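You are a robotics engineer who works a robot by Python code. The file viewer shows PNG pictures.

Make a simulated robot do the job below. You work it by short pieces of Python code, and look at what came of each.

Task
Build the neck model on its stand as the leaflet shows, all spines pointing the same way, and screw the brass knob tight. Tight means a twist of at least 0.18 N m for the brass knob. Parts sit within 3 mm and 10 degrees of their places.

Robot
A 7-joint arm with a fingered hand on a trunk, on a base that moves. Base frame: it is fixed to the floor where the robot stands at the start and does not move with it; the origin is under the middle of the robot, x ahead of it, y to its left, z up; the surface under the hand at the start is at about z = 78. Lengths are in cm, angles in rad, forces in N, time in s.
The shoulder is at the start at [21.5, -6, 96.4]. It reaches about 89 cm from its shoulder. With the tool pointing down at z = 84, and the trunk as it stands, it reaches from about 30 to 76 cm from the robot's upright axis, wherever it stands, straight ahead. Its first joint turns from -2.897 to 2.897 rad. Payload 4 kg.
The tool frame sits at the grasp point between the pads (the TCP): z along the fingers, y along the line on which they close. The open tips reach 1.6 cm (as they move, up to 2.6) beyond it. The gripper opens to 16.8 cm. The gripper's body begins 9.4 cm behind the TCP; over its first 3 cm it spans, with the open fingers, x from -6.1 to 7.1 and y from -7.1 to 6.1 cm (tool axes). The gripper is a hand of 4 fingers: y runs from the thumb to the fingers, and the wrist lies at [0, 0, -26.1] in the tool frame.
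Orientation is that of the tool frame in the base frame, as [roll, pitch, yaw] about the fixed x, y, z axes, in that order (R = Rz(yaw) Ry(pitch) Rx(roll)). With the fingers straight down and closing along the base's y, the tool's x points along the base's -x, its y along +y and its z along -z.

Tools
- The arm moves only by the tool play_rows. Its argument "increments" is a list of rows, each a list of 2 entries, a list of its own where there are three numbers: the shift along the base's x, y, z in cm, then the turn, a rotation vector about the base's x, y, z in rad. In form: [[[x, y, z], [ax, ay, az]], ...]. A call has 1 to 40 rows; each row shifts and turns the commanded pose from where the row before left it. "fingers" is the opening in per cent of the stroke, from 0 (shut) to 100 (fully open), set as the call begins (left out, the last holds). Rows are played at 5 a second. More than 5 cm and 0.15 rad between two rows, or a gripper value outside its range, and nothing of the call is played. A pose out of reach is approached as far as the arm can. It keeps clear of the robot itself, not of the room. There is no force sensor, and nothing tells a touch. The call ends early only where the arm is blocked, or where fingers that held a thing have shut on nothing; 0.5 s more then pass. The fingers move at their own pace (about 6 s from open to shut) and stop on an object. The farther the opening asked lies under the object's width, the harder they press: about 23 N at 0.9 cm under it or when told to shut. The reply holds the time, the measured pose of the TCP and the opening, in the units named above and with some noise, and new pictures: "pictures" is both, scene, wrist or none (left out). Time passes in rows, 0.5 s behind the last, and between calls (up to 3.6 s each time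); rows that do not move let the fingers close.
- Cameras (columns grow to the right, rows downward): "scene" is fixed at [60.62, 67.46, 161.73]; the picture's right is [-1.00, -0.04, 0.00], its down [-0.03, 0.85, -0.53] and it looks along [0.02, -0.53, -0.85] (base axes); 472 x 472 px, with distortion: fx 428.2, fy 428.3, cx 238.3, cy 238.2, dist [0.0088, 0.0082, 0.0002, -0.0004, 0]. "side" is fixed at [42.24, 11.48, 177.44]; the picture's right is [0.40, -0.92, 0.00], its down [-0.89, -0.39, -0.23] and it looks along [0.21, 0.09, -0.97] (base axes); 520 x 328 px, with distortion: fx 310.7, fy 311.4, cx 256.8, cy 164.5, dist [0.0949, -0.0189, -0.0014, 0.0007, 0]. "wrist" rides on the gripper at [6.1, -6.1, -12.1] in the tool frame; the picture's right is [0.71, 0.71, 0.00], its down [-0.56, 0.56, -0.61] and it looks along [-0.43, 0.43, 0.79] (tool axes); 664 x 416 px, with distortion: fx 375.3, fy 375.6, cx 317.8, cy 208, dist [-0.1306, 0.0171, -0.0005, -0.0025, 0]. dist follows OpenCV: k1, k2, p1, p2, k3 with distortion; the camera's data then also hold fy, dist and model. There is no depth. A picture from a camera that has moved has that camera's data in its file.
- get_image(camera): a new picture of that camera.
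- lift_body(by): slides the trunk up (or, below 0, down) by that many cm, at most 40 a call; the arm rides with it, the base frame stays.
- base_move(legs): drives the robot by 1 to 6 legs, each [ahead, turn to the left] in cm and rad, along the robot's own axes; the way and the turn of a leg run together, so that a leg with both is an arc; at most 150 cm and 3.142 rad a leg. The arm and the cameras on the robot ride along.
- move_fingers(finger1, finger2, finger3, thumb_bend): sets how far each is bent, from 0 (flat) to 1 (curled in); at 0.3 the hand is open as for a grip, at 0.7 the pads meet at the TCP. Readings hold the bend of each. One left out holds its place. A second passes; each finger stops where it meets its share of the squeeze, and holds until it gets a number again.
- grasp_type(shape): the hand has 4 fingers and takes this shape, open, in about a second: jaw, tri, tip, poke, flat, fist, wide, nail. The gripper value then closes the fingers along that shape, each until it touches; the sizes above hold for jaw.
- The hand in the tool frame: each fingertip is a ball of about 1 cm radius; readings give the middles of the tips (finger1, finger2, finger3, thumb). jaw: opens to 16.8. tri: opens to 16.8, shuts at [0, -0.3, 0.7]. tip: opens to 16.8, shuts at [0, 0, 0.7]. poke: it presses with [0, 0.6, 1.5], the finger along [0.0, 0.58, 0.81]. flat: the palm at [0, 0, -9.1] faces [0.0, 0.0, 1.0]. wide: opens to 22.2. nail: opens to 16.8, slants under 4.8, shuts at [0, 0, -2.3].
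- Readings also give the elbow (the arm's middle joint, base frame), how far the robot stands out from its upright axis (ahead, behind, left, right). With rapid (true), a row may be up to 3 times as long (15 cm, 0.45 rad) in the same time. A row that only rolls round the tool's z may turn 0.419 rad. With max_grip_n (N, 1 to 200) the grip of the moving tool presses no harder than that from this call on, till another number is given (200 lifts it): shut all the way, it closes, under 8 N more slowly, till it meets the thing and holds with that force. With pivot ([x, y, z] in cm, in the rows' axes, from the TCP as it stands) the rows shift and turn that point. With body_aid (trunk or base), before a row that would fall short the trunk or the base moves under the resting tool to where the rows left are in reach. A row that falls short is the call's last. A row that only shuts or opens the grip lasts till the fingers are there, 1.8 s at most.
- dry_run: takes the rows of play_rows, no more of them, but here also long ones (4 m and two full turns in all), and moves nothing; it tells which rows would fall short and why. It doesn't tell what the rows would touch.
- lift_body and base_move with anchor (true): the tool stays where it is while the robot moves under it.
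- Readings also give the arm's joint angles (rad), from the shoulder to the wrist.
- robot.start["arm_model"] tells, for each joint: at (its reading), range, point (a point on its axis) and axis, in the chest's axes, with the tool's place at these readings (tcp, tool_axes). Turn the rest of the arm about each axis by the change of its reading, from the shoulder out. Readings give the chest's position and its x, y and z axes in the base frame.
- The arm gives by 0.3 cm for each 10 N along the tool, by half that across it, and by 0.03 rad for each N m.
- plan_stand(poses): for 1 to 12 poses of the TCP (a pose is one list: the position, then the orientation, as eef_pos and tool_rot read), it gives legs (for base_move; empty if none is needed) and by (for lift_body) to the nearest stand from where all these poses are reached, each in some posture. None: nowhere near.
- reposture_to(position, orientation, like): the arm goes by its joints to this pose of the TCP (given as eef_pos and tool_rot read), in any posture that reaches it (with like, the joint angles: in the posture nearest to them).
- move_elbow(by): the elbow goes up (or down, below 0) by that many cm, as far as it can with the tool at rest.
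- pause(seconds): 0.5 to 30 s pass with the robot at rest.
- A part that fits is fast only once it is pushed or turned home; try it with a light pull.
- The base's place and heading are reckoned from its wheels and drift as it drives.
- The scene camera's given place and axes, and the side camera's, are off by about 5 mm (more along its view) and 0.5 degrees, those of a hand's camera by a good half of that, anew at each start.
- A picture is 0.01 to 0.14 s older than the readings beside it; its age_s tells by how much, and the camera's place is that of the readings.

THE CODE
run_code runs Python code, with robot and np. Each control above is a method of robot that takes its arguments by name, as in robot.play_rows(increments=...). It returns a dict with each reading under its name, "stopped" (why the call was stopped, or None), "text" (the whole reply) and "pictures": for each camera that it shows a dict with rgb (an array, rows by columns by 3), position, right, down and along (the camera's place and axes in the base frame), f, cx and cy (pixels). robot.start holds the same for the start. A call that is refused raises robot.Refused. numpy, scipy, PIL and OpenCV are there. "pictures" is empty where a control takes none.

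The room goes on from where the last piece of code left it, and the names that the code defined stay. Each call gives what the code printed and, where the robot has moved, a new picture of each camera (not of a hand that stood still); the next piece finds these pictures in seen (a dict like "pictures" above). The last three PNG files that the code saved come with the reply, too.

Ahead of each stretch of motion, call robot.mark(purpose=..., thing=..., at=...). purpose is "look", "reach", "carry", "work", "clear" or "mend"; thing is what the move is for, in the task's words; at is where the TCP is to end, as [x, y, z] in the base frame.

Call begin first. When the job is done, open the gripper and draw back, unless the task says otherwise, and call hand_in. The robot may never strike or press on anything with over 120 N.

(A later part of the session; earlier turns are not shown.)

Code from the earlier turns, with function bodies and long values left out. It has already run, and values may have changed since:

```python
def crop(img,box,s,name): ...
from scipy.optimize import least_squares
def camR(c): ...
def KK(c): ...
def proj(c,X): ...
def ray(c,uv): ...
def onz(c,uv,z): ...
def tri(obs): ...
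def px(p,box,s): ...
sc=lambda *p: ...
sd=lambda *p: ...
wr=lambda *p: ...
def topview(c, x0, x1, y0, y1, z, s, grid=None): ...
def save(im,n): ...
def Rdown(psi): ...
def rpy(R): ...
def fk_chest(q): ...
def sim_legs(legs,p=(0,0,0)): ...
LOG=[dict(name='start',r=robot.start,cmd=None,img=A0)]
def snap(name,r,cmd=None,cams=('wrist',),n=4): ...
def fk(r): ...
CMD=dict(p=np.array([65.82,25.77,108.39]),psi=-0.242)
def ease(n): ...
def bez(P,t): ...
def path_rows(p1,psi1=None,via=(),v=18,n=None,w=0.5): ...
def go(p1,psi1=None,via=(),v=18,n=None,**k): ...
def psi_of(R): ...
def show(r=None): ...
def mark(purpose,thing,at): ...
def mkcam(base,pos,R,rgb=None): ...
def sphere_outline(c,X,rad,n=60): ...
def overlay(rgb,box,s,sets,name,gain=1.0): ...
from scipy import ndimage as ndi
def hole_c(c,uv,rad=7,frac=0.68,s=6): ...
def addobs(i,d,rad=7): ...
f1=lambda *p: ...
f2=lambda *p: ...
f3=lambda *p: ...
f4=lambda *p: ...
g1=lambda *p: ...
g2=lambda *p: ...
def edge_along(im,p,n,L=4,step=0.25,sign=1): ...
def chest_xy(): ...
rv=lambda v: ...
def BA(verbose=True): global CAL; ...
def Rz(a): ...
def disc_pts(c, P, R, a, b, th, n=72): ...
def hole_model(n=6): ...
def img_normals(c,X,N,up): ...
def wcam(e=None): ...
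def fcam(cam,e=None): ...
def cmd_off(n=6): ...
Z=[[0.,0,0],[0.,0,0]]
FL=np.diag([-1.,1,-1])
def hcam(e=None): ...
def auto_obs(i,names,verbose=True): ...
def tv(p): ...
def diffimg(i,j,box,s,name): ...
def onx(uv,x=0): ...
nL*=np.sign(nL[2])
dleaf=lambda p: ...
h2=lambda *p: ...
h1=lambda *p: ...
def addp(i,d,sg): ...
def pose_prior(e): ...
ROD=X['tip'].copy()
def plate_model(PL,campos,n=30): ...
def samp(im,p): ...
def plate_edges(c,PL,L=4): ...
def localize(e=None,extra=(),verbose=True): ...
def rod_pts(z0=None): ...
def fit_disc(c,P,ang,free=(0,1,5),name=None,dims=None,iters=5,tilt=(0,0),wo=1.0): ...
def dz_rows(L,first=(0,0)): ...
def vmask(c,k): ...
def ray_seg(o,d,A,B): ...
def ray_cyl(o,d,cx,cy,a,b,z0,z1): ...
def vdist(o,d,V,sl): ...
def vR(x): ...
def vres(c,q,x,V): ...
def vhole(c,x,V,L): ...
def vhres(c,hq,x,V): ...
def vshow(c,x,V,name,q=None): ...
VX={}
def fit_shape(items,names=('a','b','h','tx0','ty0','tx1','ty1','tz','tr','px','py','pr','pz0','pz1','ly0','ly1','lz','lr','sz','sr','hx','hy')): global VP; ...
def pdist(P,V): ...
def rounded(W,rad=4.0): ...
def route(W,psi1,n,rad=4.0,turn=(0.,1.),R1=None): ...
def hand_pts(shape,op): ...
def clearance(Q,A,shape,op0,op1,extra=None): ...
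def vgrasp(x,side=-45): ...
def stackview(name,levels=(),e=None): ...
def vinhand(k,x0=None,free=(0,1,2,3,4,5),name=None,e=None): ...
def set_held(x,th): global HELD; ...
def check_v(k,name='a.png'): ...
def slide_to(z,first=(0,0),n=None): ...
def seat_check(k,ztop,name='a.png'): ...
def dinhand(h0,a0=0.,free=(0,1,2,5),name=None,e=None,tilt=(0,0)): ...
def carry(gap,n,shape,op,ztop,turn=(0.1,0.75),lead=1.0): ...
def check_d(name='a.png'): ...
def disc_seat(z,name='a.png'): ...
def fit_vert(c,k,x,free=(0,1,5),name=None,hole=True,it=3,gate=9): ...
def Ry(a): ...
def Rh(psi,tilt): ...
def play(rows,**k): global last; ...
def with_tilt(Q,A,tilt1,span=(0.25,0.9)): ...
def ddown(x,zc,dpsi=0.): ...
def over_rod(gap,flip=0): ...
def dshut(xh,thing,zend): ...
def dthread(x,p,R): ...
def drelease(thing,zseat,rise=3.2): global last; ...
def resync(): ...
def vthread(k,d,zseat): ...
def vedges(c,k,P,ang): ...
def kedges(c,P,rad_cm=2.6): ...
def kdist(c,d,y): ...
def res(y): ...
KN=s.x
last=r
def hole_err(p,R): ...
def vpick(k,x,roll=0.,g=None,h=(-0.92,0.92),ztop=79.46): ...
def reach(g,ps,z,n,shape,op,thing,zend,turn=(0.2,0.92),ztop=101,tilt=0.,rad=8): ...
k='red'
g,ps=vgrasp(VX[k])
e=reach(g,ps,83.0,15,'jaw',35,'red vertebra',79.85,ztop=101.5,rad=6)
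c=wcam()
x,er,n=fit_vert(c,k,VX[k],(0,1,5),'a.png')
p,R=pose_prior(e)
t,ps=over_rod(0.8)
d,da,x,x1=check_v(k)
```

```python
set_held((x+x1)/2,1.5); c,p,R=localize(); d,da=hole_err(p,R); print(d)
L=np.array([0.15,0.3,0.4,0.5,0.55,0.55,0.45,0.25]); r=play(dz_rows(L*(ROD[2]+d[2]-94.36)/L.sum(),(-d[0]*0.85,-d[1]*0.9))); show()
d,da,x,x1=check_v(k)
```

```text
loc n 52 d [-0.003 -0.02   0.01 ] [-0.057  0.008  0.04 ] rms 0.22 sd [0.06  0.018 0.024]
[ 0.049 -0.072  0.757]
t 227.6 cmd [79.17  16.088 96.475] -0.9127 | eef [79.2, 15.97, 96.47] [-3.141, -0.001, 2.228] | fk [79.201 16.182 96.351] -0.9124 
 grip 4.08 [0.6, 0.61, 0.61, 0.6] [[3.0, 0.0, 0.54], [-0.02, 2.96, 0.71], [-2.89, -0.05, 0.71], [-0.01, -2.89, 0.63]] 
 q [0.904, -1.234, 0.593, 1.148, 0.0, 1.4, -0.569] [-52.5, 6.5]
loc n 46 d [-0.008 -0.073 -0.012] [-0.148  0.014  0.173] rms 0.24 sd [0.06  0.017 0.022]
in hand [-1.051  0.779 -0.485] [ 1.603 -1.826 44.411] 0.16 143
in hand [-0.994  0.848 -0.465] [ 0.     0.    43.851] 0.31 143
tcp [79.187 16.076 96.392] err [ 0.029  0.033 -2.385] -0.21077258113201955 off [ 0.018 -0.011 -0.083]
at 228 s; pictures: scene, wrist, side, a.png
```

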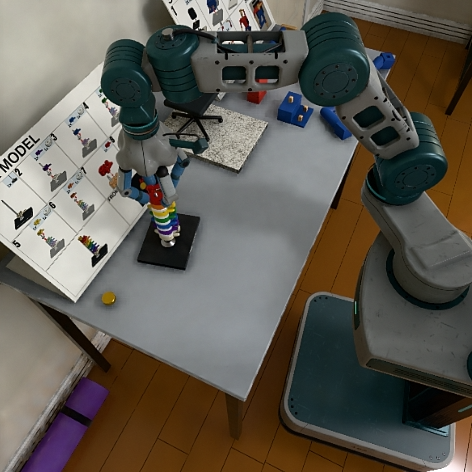

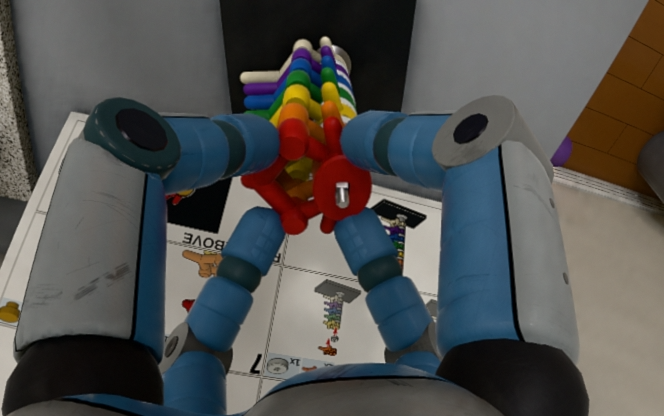

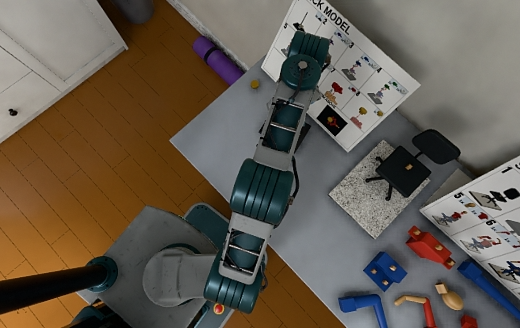

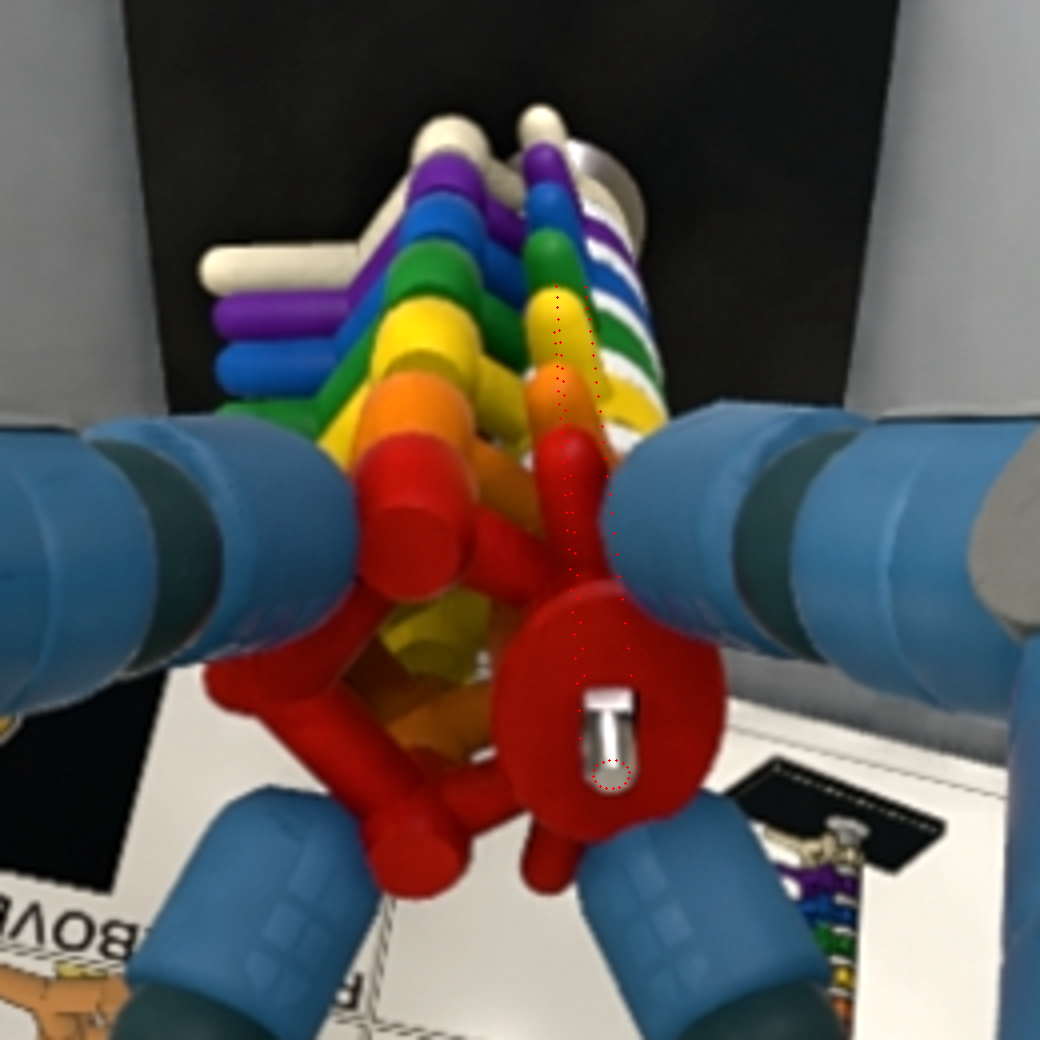

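```python
p0=CMD['p']; mark('clear','red vertebra',[p0[0],p0[1],p0[2]+3.0])
r=play([Z,Z]+dz_rows(-3.0*np.array([0.15,0.3,0.35,0.2])),fingers=36); show()
xs=seat_check('red',95.83)
print(KN)
```

```text
t 230.0 cmd [79.17  16.088 99.475] -0.9127 | eef [79.01, 15.99, 99.54] [-3.141, -0.001, 2.228] | fk [79.082 16.131 99.393] -0.9135 
 grip 6.05 [0.56, 0.55, 0.55, 0.55] [[3.98, 0.04, 0.59], [-0.04, 3.98, 0.64], [-4.0, 0.0, 0.69], [0.06, -4.0, 0.65]] 
 q [0.862, -1.185, 0.557, 1.101, -0.003, 1.484, -0.572] [-52.5, 6.5]
loc n 42 d [-0.003 -0.025 -0.017] [-0.072  0.003  0.083] rms 0.21 sd [0.06  0.018 0.026]
seat [79.216 17.367 95.844] -0.046795786618880786 0.21231124349211594 176 tcp [79.09  16.04  99.429]
[89.636 31.936 79.777  1.352  0.85   0.767]
at 230 s; pictures: scene, wrist, side, a.png
```

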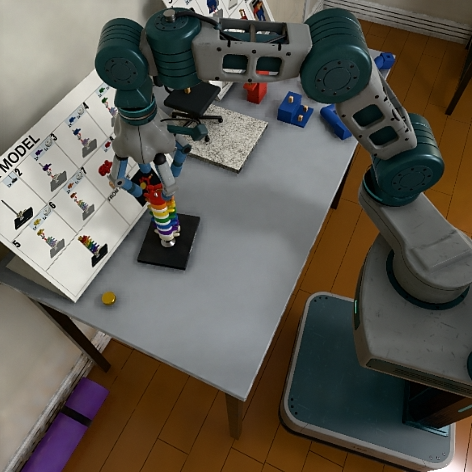

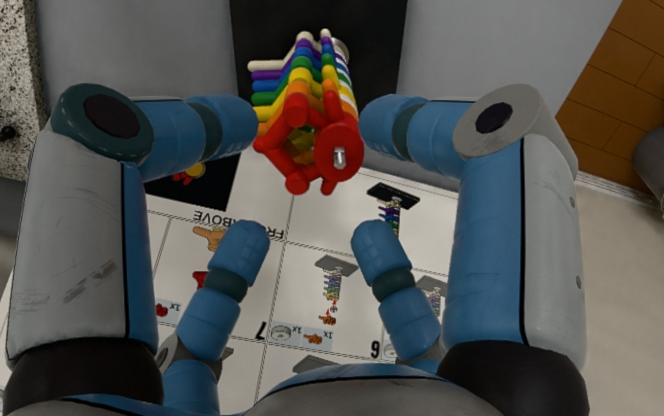

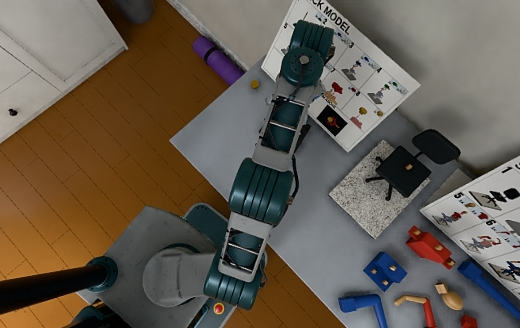

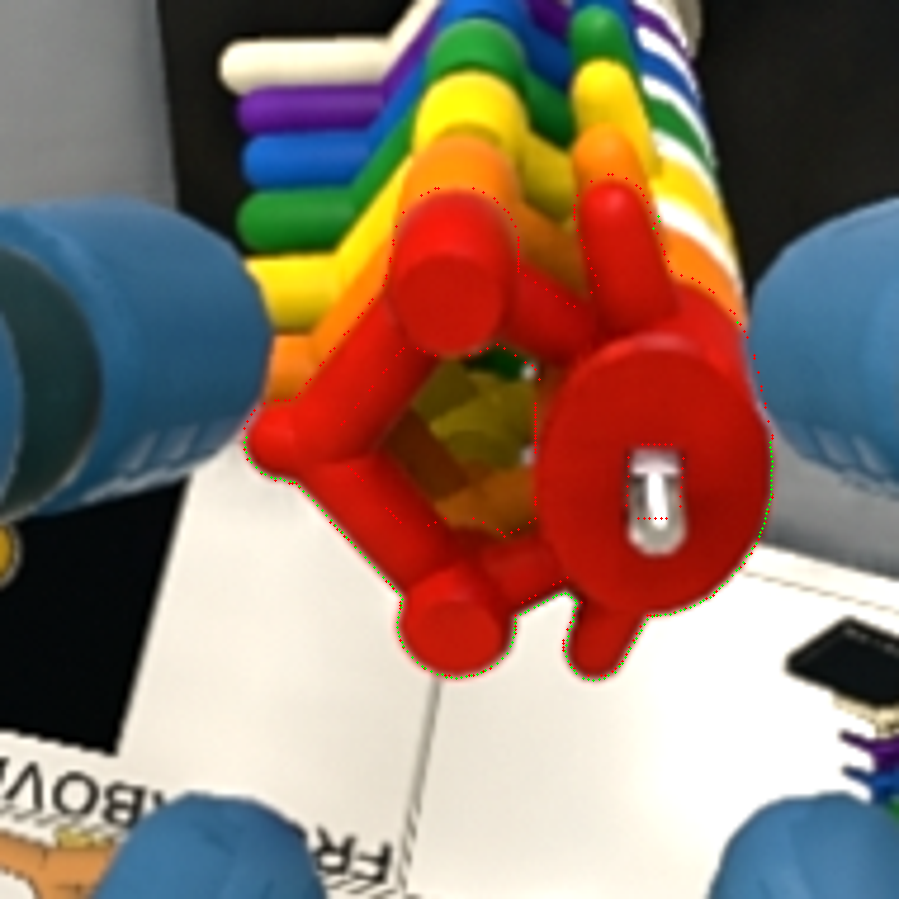

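```python
print(last['text'])
print([ (j['range']) for j in robot.start['arm_model']['joints']] if 'joints' in robot.start['arm_model'] else robot.start['arm_model'])
print(nL)
p0=CMD['p']
for ps in (-0.2,0.0,0.1,0.2,0.35):
    rows,Q,A=route([[p0[0],p0[1],101.5],[KN[0],KN[1],101.5],[KN[0],KN[1],80]],ps,15,rad=6,turn=(0.1,0.92))
    print(ps,clearance(Q,A,'jaw',6,4.3),robot.dry_run(increments=rows)['text'][:400])
c=fcam('scene'); crop(c['rgb'],(0,55,190,305),5,'a.png')
```

```text
time: 230.0
eef_pos: [79.01, 15.99, 99.54]
tool_rot: [-3.141, -0.001, 2.228]
grip_width: 6.05
shape: jaw
bend: [0.56, 0.55, 0.55, 0.55]
fingertips: [[3.98, 0.04, 0.59], [-0.04, 3.98, 0.64], [-4.0, 0.0, 0.69], [0.06, -4.0, 0.65]]
joint angles: [0.862, -1.185, 0.557, 1.101, -0.003, 1.484, -0.572]
elbow: [50.3, 13.96, 124.65]
joints allow a turn about the tool's z of: [3.665, -3.665]
trunk travel left (down, up): [-52.5, 6.5]
robot x, y, heading: [19.93, 28.47, -0.24]
stands out: [67.4, 26.2, 26.7, 26.7]
chest position: [20.18, 28.59, 104.0]
chest axes: [[0.9712, -0.2385, 0.0001], [0.2385, 0.9712, 0.0], [-0.0001, 0.0, 1.0]]
{'at': [0.37053, -0.70441, -0.09931, 1.67028, -0.88209, 1.57062, -0.35483], 'range': [[-2.86234, 2.86234], [-2.35619, 2.35619], [-1.46608, 2.05949], [0.03491, 2.56563], [-1.46608, 1.46608], [-2.00713, 2.00713], [-3.00197, 3.00197]], 'point': [[6.0, 0.0, -15.97], [21.47, -6.02, -7.97], [21.47, -6.02, 0.01], [22.39, -5.7, 26.46], [42.38, 1.24, 30.05], [44.98, 8.26, 30.05], [44.98, 8.26, 23.05]], 'axis': [[0.0, 0.0, -1.0], [0.0, 0.0, -1.0], [-0.3278, 0.9448, 0.0], [-0.3278, 0.9448, 0.0], [-0.0001, 0.0, -1.0], [-0.9378, 0.3473, 0.0001], [-0.0001, 0.0001, -1.0]], 'slides': [False, False, False, False, False, False, False], 'tcp': [44.98, 8.26, 3.98], 'tool_axes': [[-1.0, -0.0001, 0.0001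], [-0.0001, 1.0, 0.0001], [-0.0001, 0.0001, -1.0]]}
[-0.792  0.347  0.502]
-0.2 [2.09 1.91] every row is in reach
fingertips at the last pose, as now bent (base frame): [[85.8, 32.7, 79.5], [90.4, 35.9, 79.3], [93.5, 31.2, 79.3], [88.8, 28.1, 79.4]]
0.0 [2.09 2.07] every row is in reach
fingertips at the last pose, as now bent (base frame): [[85.7, 32.0, 79.5], [89.6, 36.0, 79.3], [93.6, 32.0, 79.3], [89.6, 28.0, 79.4]]
0.1 [2.09 2.2 ] every row is in reach
fingertips at the last pose, as now bent (base frame): [[85.7, 31.6, 79.5], [89.2, 36.0, 79.3], [93.6, 32.4, 79.3], [90.0, 28.0, 79.4]]
0.2 [2.09 2.34] every row is in reach
fingertips at the last pose, as now bent (base frame): [[85.8, 31.2, 79.5], [88.8, 35.9, 79.3], [93.5, 32.8, 79.3], [90.4, 28.1, 79.4]]
0.35 [2.09 2.6 ] every row is in reach
fingertips at the last pose, as now bent (base frame): [[85.9, 30.6, 79.5], [88.2, 35.7, 79.3], [93.4, 33.3, 79.3], [91.0, 28.2, 79.4]]
at 230 s; pictures: scene, wrist, side, a.png
```

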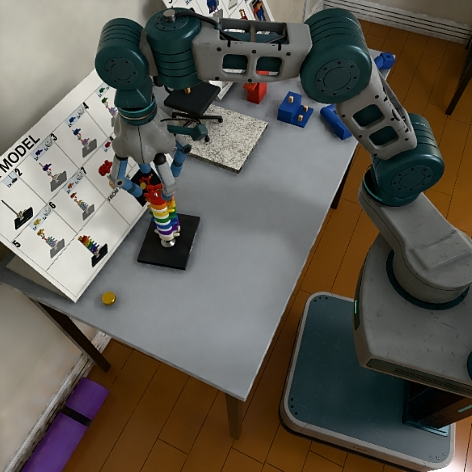

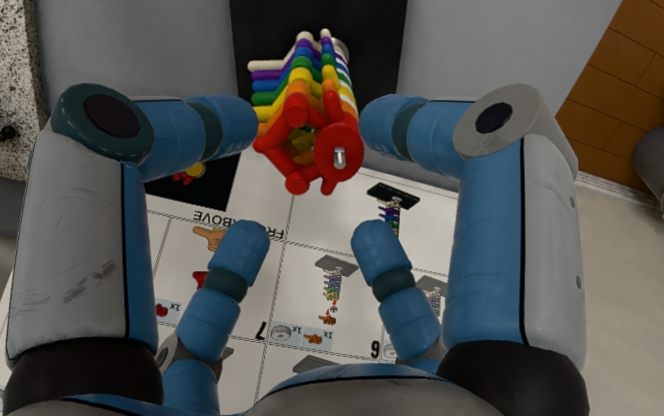

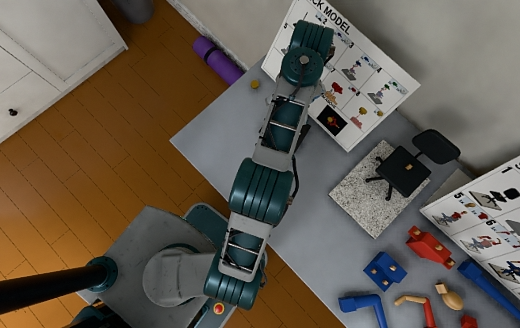

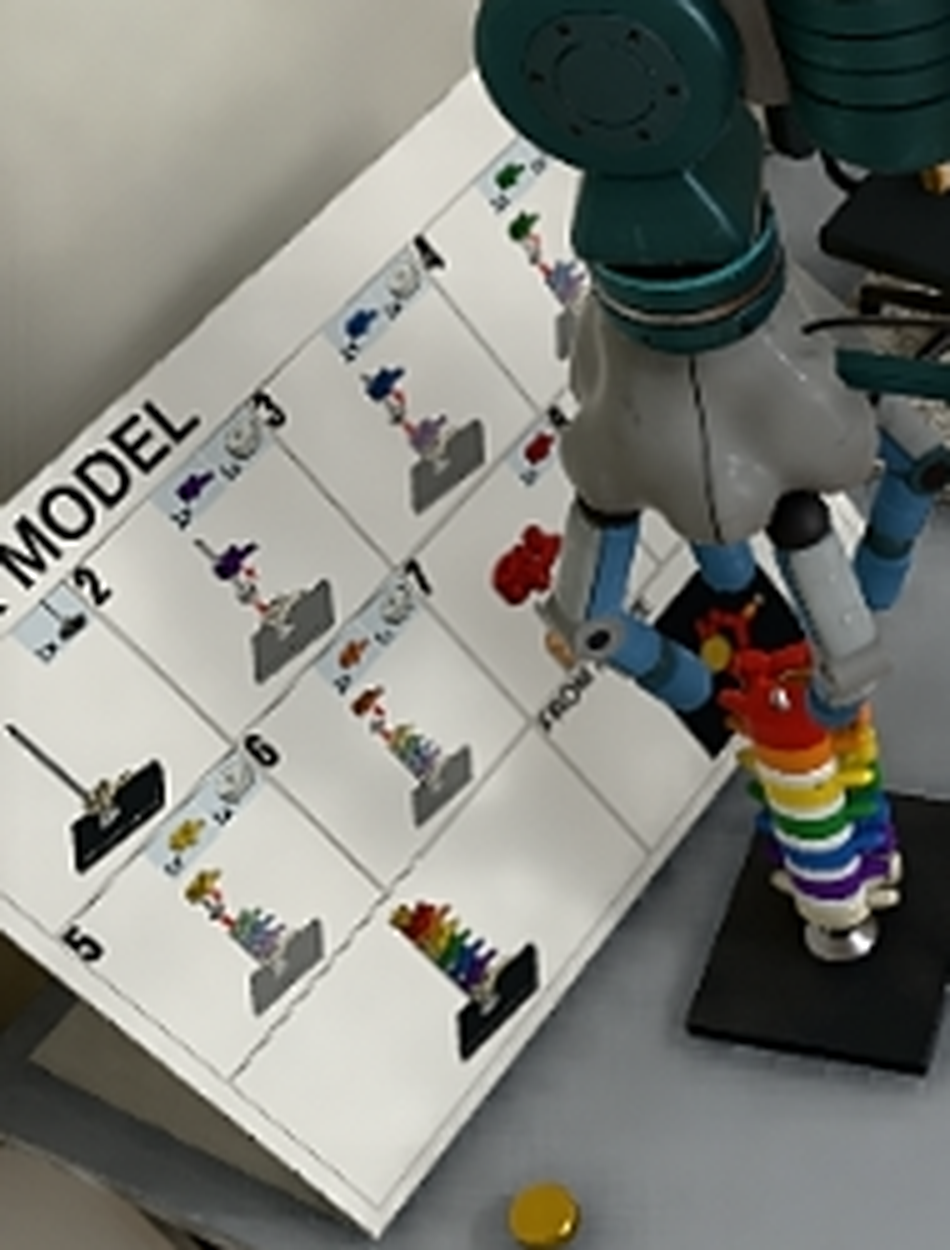

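```python
e=reach(KN[:2],0.2,83.0,14,'jaw',27,'brass knob',80.05,turn=(0.08,0.92),ztop=101.5,rad=6)
c=wcam(); p,R=pose_prior(e); print(p,(R@FL)[2])
q=kedges(c,KN[:3]); print(len(q)); u=proj(c,KN[:3]).astype(int)
overlay(c['rgb'],(u[0]-55,u[1]-60,u[0]+55,u[1]+50),9,[q],'a.png',1.1)
```

```text
clear [2.11 3.76]
t 233.2 cmd [89.636 31.936 83.   ] 0.2 | eef [89.48, 31.89, 83.16] [-3.139, -0.006, -2.941] | fk [89.587 32.004 82.9  ] 0.1996 
 grip 4.47 [0.59, 0.59, 0.6, 0.6] [[3.31, 0.02, 0.66], [0.0, 3.14, 0.6], [-3.18, 0.0, 0.65], [-0.01, -3.24, 0.66]] 
 q [0.349, -0.866, 0.977, 0.953, 0.002, 1.216, -1.496] [-52.5, 6.5]
[89.524 31.933 83.032] [-0.005 -0.001  1.   ]
161
at 233 s; pictures: scene, wrist, side, a.png
```

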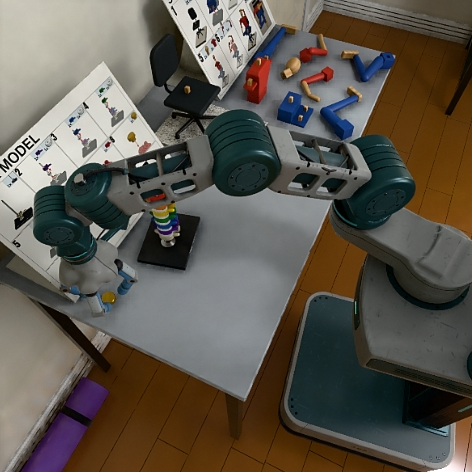

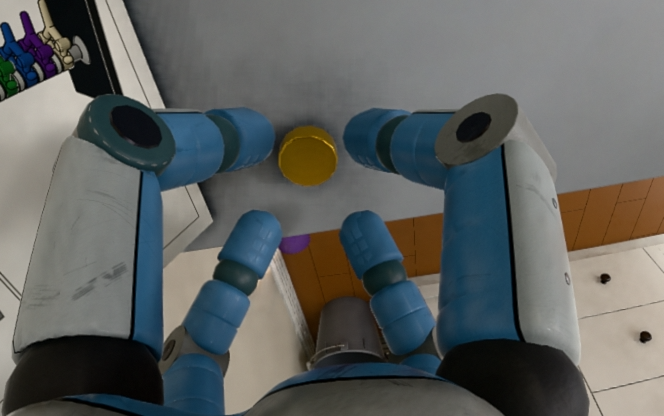

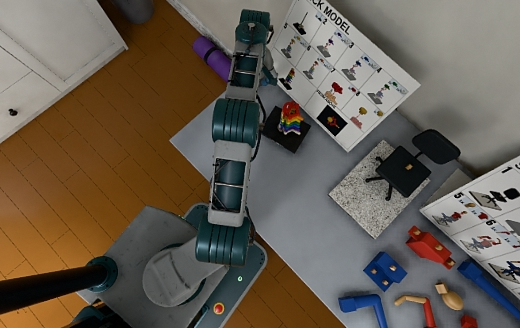

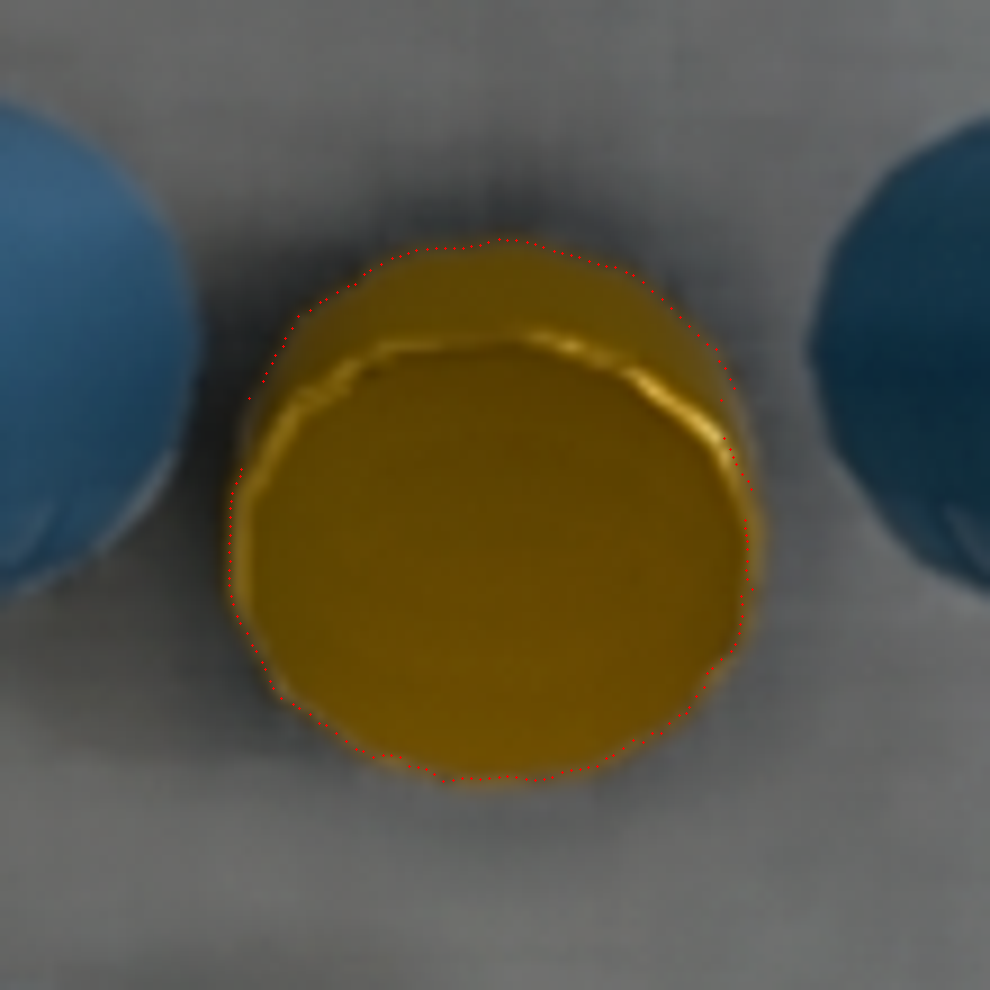

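```python
KR,KT=1.37,0.88
def ksil(c,x,R_=None,T_=None,n=72):
    R_=R_ or KR; T_=T_ or KT; Rk=rv([x[3],x[4],0]); o=Rk.T@(c['position']-x[:3]); a0=np.arctan2(o[1],o[0])
    t=a0+np.linspace(0,2*np.pi,n,endpoint=False); near=np.cos(t-a0)>0.17
    P=np.c_[R_*np.cos(t),R_*np.sin(t),np.where(near,-T_,0)]; Tn=np.c_[-np.sin(t),np.cos(t),0*t]
    return P@Rk.T+x[:3],Tn@Rk.T,t-a0
def kedge(c,x,L=4):
    P,Tn,t=ksil(c,x); u=proj(c,P); v=proj(c,P+0.01*Tn)-u; n=np.c_[v[:,1],-v[:,0]]; n/=np.linalg.norm(n,axis=1)[:,None]; n*=np.sign(((u-u.mean(0))*n).sum(1))[:,None]
    s=np.arange(-L-3,L+3.01,0.25); im=c['f32']; q=[]; ok=[]
    for a,b in zip(u,n):
        pr=samp(im,a+s[:,None]*b); yel=pr[:,1]-pr[:,2]-0.25*np.abs(pr[:,0]*0.72-pr[:,1])
        g=-np.gradient(ndi.gaussian_filter1d(yel,2)); g[:12]=0; g[-12:]=0; j=int(np.argmax(g)); w=np.maximum(g[j-6:j+7]-0.4*g[j],0)
        if g[j]<=0: q.append(a); ok.append(False); continue
        s0=(w*s[j-6:j+7]).sum()/w.sum(); co=pr[min(j+11,len(s)-1)]
        q.append(a+s0*b); ok.append(g[j]>1.2 and not(co[2]>1.25*co[0]+3))
    return np.array(q),n,np.array(ok)&(abs(np.cos(t)-0.17)>0.06)
def kfit(c,x,free=(0,1),name=None,shape=False):
    x=np.array(x,float); free=list(free); sh=[KR,KT]
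    for L in (6,2.5,2):
        q,n,ok=kedge(c,x,L)
        def res(y):
            z=x.copy(); z[free]=y[:len(free)]; return ((proj(c,ksil(c,z,*(y[-2:] if shape else (None,None)))[0])-q)*n).sum(1)[ok]
        s=least_squares(res,np.r_[x[free],sh] if shape else x[free],loss='soft_l1',f_scale=0.5); x[free]=s.x[:len(free)]
        if shape: sh=s.x[-2:]
    if name:
        u=proj(c,x[:3]).astype(int); overlay(c['rgb'],(u[0]-70,u[1]-80,u[0]+70,u[1]+60),7,[proj(c,ksil(c,x,*sh)[0]),q[ok]],name,1.2)
    return x,np.std(s.fun).round(2),int(ok.sum()),sh
print(kfit(c,np.r_[KN[:3],0,0],(0,1),'a.png',True))
print(kfit(c,np.r_[KN[:3],0,0],(0,1,2)))
# earlier oblique wrist views of the knob
for i,e_ in enumerate(LOG):
    if 'wrist' not in e_['img'] or i<3: continue
    try: cc=wcam(e_)
    except Exception: continue
    v=KN[:3]-cc['position']; u=proj(cc,KN[:3])
    if v@cc['along']>0.6*np.linalg.norm(v) and 10<u[0]<650 and 10<u[1]<405: print(i,e_['name'],u.round(),np.linalg.norm(v).round(1),np.degrees(np.arcsin(-v[2]/np.linalg.norm(v))).round(),len(kedges(cc,KN[:3])))
```

```text
(array([89.729, 32.016, 79.777,  0.   ,  0.   ]), np.float64(0.37), 70, array([1.352, 0.947]))
(array([89.745, 32.037, 79.702,  0.   ,  0.   ]), np.float64(0.38), 70, [1.37, 0.88])
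7 l1 [589. 391.] 45.5 19.0 64
9 n1 [592. 402.] 45.2 18.0 48
15 c1 [453. 175.] 43.0 53.0 69
16 c2 [360. 227.] 40.3 49.0 73
17 c3 [374. 240.] 38.3 47.0 60
18 c4 [376. 249.] 37.4 46.0 49
19 c5 [385. 297.] 33.3 38.0 0
20 p1 [606. 344.] 38.4 23.0 92
21 p2 [628. 378.] 37.1 19.0 100
22 p3 [628. 378.] 37.2 19.0 100
23 p4 [613. 353.] 38.0 22.0 94
24 v [491. 146.] 39.4 53.0 0
25 v [501. 158.] 37.5 51.0 0
26 v [542. 217.] 31.5 41.0 29
27 rel [544. 217.] 31.6 41.0 0
33 d [370. 236.] 38.7 48.0 62
34 d [372. 247.] 37.5 46.0 48
35 d [380. 295.] 33.3 39.0 0
36 rel [380. 295.] 33.4 39.0 90
40 v [485. 154.] 39.6 53.0 0
41 v [496. 166.] 37.7 50.0 0
42 v [536. 226.] 31.5 40.0 0
43 rel [537. 227.] 31.6 40.0 0
44 hover [133. 376.] 34.6 21.0 0
47 lift [106. 391.] 33.5 18.0 0
48 d [370. 232.] 38.6 46.0 69
49 d [373. 244.] 37.4 44.0 56
50 d [376. 291.] 33.6 38.0 0
51 rel [373. 263.] 35.7 42.0 82
52 hover [377. 387.] 34.2 26.0 0
55 v [494. 151.] 39.4 53.0 0
56 v [503. 160.] 37.6 51.0 0
57 v [536. 205.] 32.5 43.0 0
58 rel [536. 205.] 32.5 43.0 0
63 d [213. 251.] 48.4 40.0 62
69 d [376. 228.] 38.5 46.0 74
70 d [376. 240.] 37.3 44.0 68
71 d [381. 285.] 33.5 37.0 22
72 rel [377. 251.] 36.2 43.0 81
73 hover [632. 377.] 46.8 19.0 80
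76 v [493. 151.] 39.3 52.0 0
77 v [500. 164.] 37.5 51.0 0
78 v [520. 191.] 34.3 46.0 0
79 rel [519. 191.] 34.4 46.0 31
80 hover [320. 259.] 19.0 42.0 123
81 down [314. 337.] 16.4 30.0 162
82 shut [313. 337.] 16.4 30.0 148
83 lift [316. 315.] 17.0 33.0 165
84 lift [317. 315.] 17.0 33.0 188
89 hover [237. 350.] 29.6 31.0 72
90 p2 [227. 388.] 28.1 25.0 93
91 p3 [227. 387.] 28.1 25.0 74
92 v [487. 144.] 39.6 53.0 0
93 v [499. 158.] 37.5 51.0 0
94 v [508. 170.] 36.0 48.0 0
95 rel [495. 153.] 38.3 51.0 0
99 v [489. 149.] 39.6 53.0 0
100 v [500. 165.] 37.1 50.0 0
101 rel [489. 150.] 39.6 53.0 0
102 hover [308. 159.] 17.4 60.0 161
at 233 s; pictures: a.png
```

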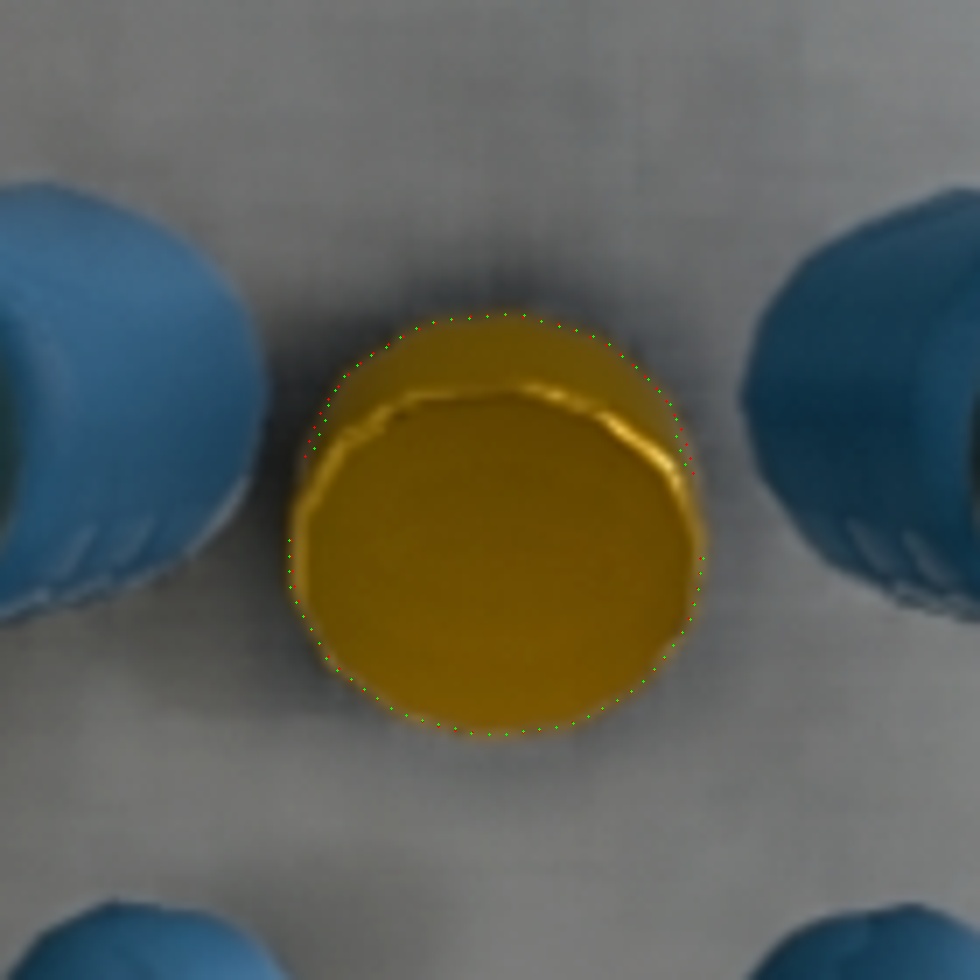

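```python
KR,KT=1.355,0.94
xk=kfit(c,np.r_[KN[:3],0,0],(0,1))[0]
r=go(CMD['p']+np.r_[xk[:2],80.03]-p,CMD['psi'],n=5); show()
e=snap('k2',r,dict(CMD)); c=wcam(); p,R=pose_prior(e); x2=kfit(c,xk,(0,1),'b.png'); print(x2,kfit(c,xk,(0,1,2)),p,(R@FL)[2])
print('rel',x2[0][:3]-p)
assert np.linalg.norm(x2[0][:2]-p[:2])<0.2 and 79.9<p[2]<80.2
r=play([Z],fingers=0,max_grip_n=10); show()
e=snap('k3',r,dict(CMD)); p,R=pose_prior(e)
h1=kfit(hcam(),[0,0,KN[2]-p[2],0,0],(0,1),'a.png'); h2=kfit(hcam(),h1[0],(0,1,2)); print(h1,h2)
```

```text
t 234.7 cmd [89.84  32.016 79.998] 0.2 | eef [89.87, 32.02, 79.97] [-3.139, -0.006, -2.943] | fk [89.894 32.071 80.042] 0.1986 
 grip 4.47 [0.59, 0.59, 0.6, 0.6] [[3.31, 0.02, 0.66], [0.0, 3.14, 0.6], [-3.18, 0.0, 0.65], [-0.01, -3.24, 0.66]] 
 q [0.34, -0.855, 1.031, 0.955, 0.002, 1.159, -1.497] [-52.5, 6.5]
(array([89.736, 32.02 , 79.777,  0.   ,  0.   ]), np.float64(0.27), 67, [1.355, 0.94]) (array([89.744, 32.03 , 79.756,  0.   ,  0.   ]), np.float64(0.28), 67, [1.355, 0.94]) [89.863 32.027 80.025] [-0.005 -0.001  1.   ]
rel [-0.127 -0.007 -0.248]
t 236.6 cmd [89.84  32.016 79.998] 0.2 | eef [89.87, 32.04, 79.94] [-3.139, -0.006, -2.943] | fk [89.866 31.965 79.945] 0.1967 
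 grip 2.31 [0.65, 0.64, 0.65, 0.65] [[2.1, -0.02, 0.67], [-0.06, 2.27, 0.78], [-2.03, -0.08, 0.58], [0.0, -1.95, 0.59]] 
 q [0.34, -0.853, 1.033, 0.955, 0.002, 1.159, -1.497] [-52.5, 6.5]
(array([-0.099,  0.165, -0.192,  0.   ,  0.   ]), np.float64(0.19), 14, [1.355, 0.94]) (array([-0.119,  0.147, -0.155,  0.   ,  0.   ]), np.float64(0.18), 13, [1.355, 0.94])
at 237 s; pictures: scene, wrist, side, b.png, a.png
```

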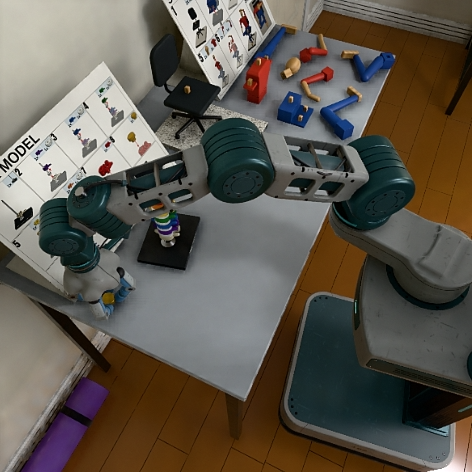

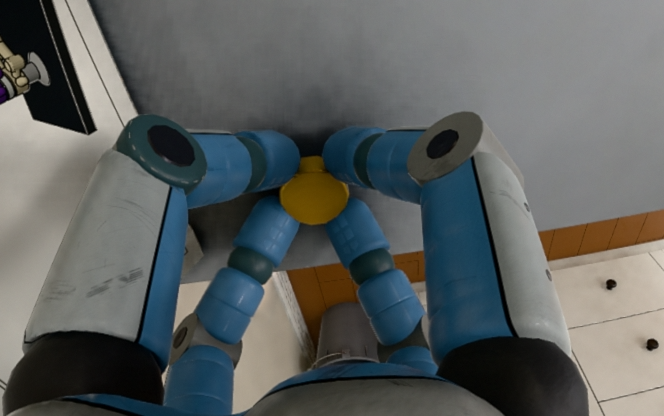

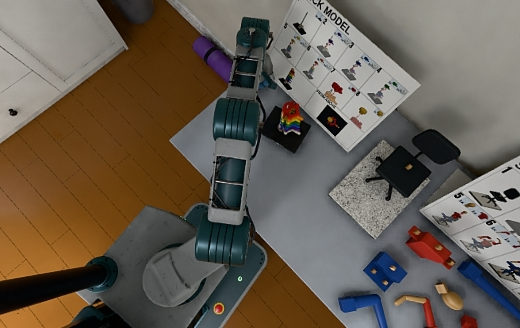

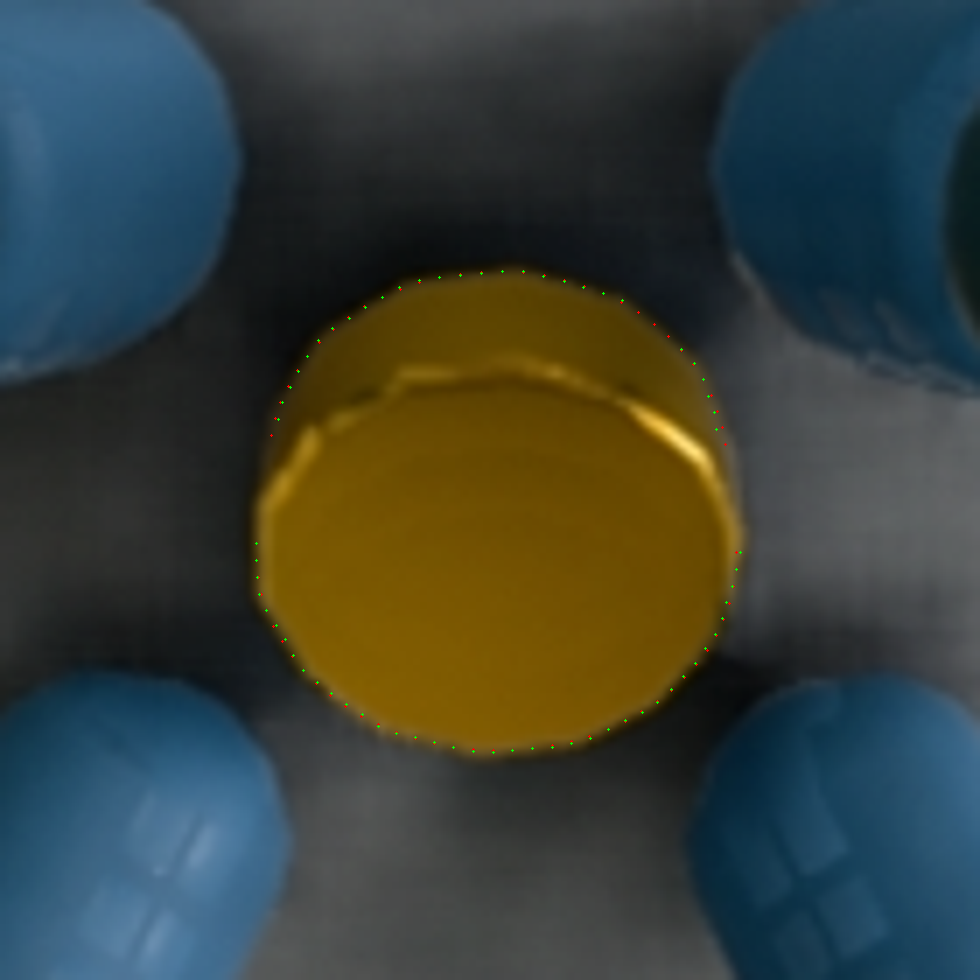

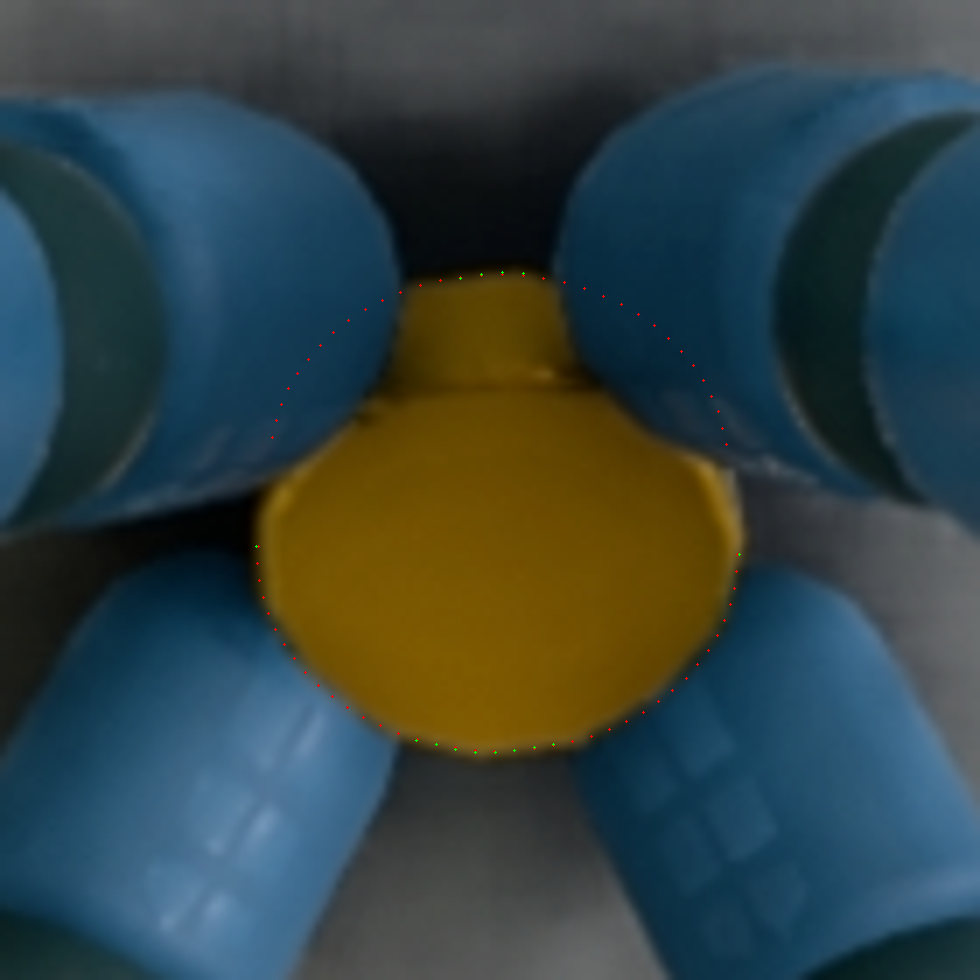

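```python
hk=kfit(hcam(),[-0.07,0.18,-0.24,0,0],(0,1))[0]; print(hk)
HELD=dict(h=hk[:3].copy(),a=0.,th=1.83,R=np.eye(3))
ps=1.3; t=ROD+[0,0,2.1]-Rh(ps,0)@(HELD['h']-[0,0,1.83])-np.array([0.05,0.05,-0.05]); p0=CMD['p']; u=(t-p0)[:2]/np.linalg.norm((t-p0)[:2])
rows,Q,A=route([[p0[0]+u[0],p0[1]+u[1],102.5],[t[0],t[1],102.5],t],ps,15,rad=8,turn=(0.1,0.85)); cl=clearance(Q,A,'jaw',2.4,2.4); print(cl,t); assert min(cl)>1
tx=robot.dry_run(increments=rows+[[[0,0,-2.5],[0,0,0]],[[0,0,0],[0,0,-2.8]],[[0,0,0],[0,0,-2.8]]])['text']; print(tx); assert tx.startswith('every row')
mark('carry','brass knob',[t[0],t[1],98.4]); r=play(rows); show(); print(r['text'])
e=snap('k',r,dict(CMD),('wrist','scene')); c,p,R=localize()
print(kfit(hcam(),hk,(0,1),'b.png'),kfit(hcam(),hk,(0,1,2))); print(p,hole_err(p,R)[0],(R@FL)[2])
overlay(c['rgb'],(215,50,415,250),5,[proj(c,rod_pts()[:16])],'a.png',1.2)
```

```text
[-0.07   0.189 -0.24   0.     0.   ]
[2.4  2.88] [ 79.367  17.338 101.033]
every row is in reach
fingertips at the last pose, as now bent (base frame): [[80.2, 15.4, 97.9], [77.2, 16.4, 97.9], [78.5, 19.2, 97.9], [81.1, 18.1, 98.0]]
t 240.1 cmd [ 79.367  17.338 101.033] 1.3 | eef [79.35, 17.4, 101.09] [3.139, -0.001, -1.841] | fk [ 79.366  17.504 101.069] 1.2986 
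 grip 2.24 [0.65, 0.64, 0.65, 0.65] [[2.1, -0.02, 0.67], [0.01, 2.17, 0.73], [-2.03, -0.08, 0.58], [0.0, -1.95, 0.59]] 
 q [0.84, -1.114, 0.609, 0.96, -0.489, 1.574, -2.347] [-52.5, 6.5]
time: 240.1
eef_pos: [79.35, 17.4, 101.09]
tool_rot: [3.139, -0.001, -1.841]
grip_width: 2.24
shape: jaw
bend: [0.65, 0.64, 0.65, 0.65]
fingertips: [[2.1, -0.02, 0.67], [0.01, 2.17, 0.73], [-2.03, -0.08, 0.58], [0.0, -1.95, 0.59]]
joint angles: [0.84, -1.114, 0.609, 0.96, -0.489, 1.574, -2.347]
elbow: [51.93, 13.28, 123.31]
joints allow a turn about the tool's z of: [6.283, -1.396]
trunk travel left (down, up): [-52.5, 6.5]
robot x, y, heading: [19.93, 28.47, -0.24]
stands out: [68.4, 26.2, 26.7, 26.7]
chest position: [20.19, 28.58, 104.03]
chest axes: [[0.9712, -0.2384, 0.0], [0.2384, 0.9712, 0.0], [0.0, 0.0, 1.0]]
loc n 30 d [-0.054  0.016  0.028] [0.082 0.133 0.214] rms 0.33 sd [0.023 0.022 0.039]
(array([-0.083,  0.193, -0.24 ,  0.   ,  0.   ]), np.float64(0.36), 18, [1.355, 0.94]) (array([-0.063,  0.21 , -0.277,  0.   ,  0.   ]), np.float64(0.36), 18, [1.355, 0.94])
[ 79.285  17.504 101.105] [-0.136  0.114  2.222] [-0.001  0.002  1.   ]
at 240 s; pictures: scene, wrist, side, b.png, a.png
```

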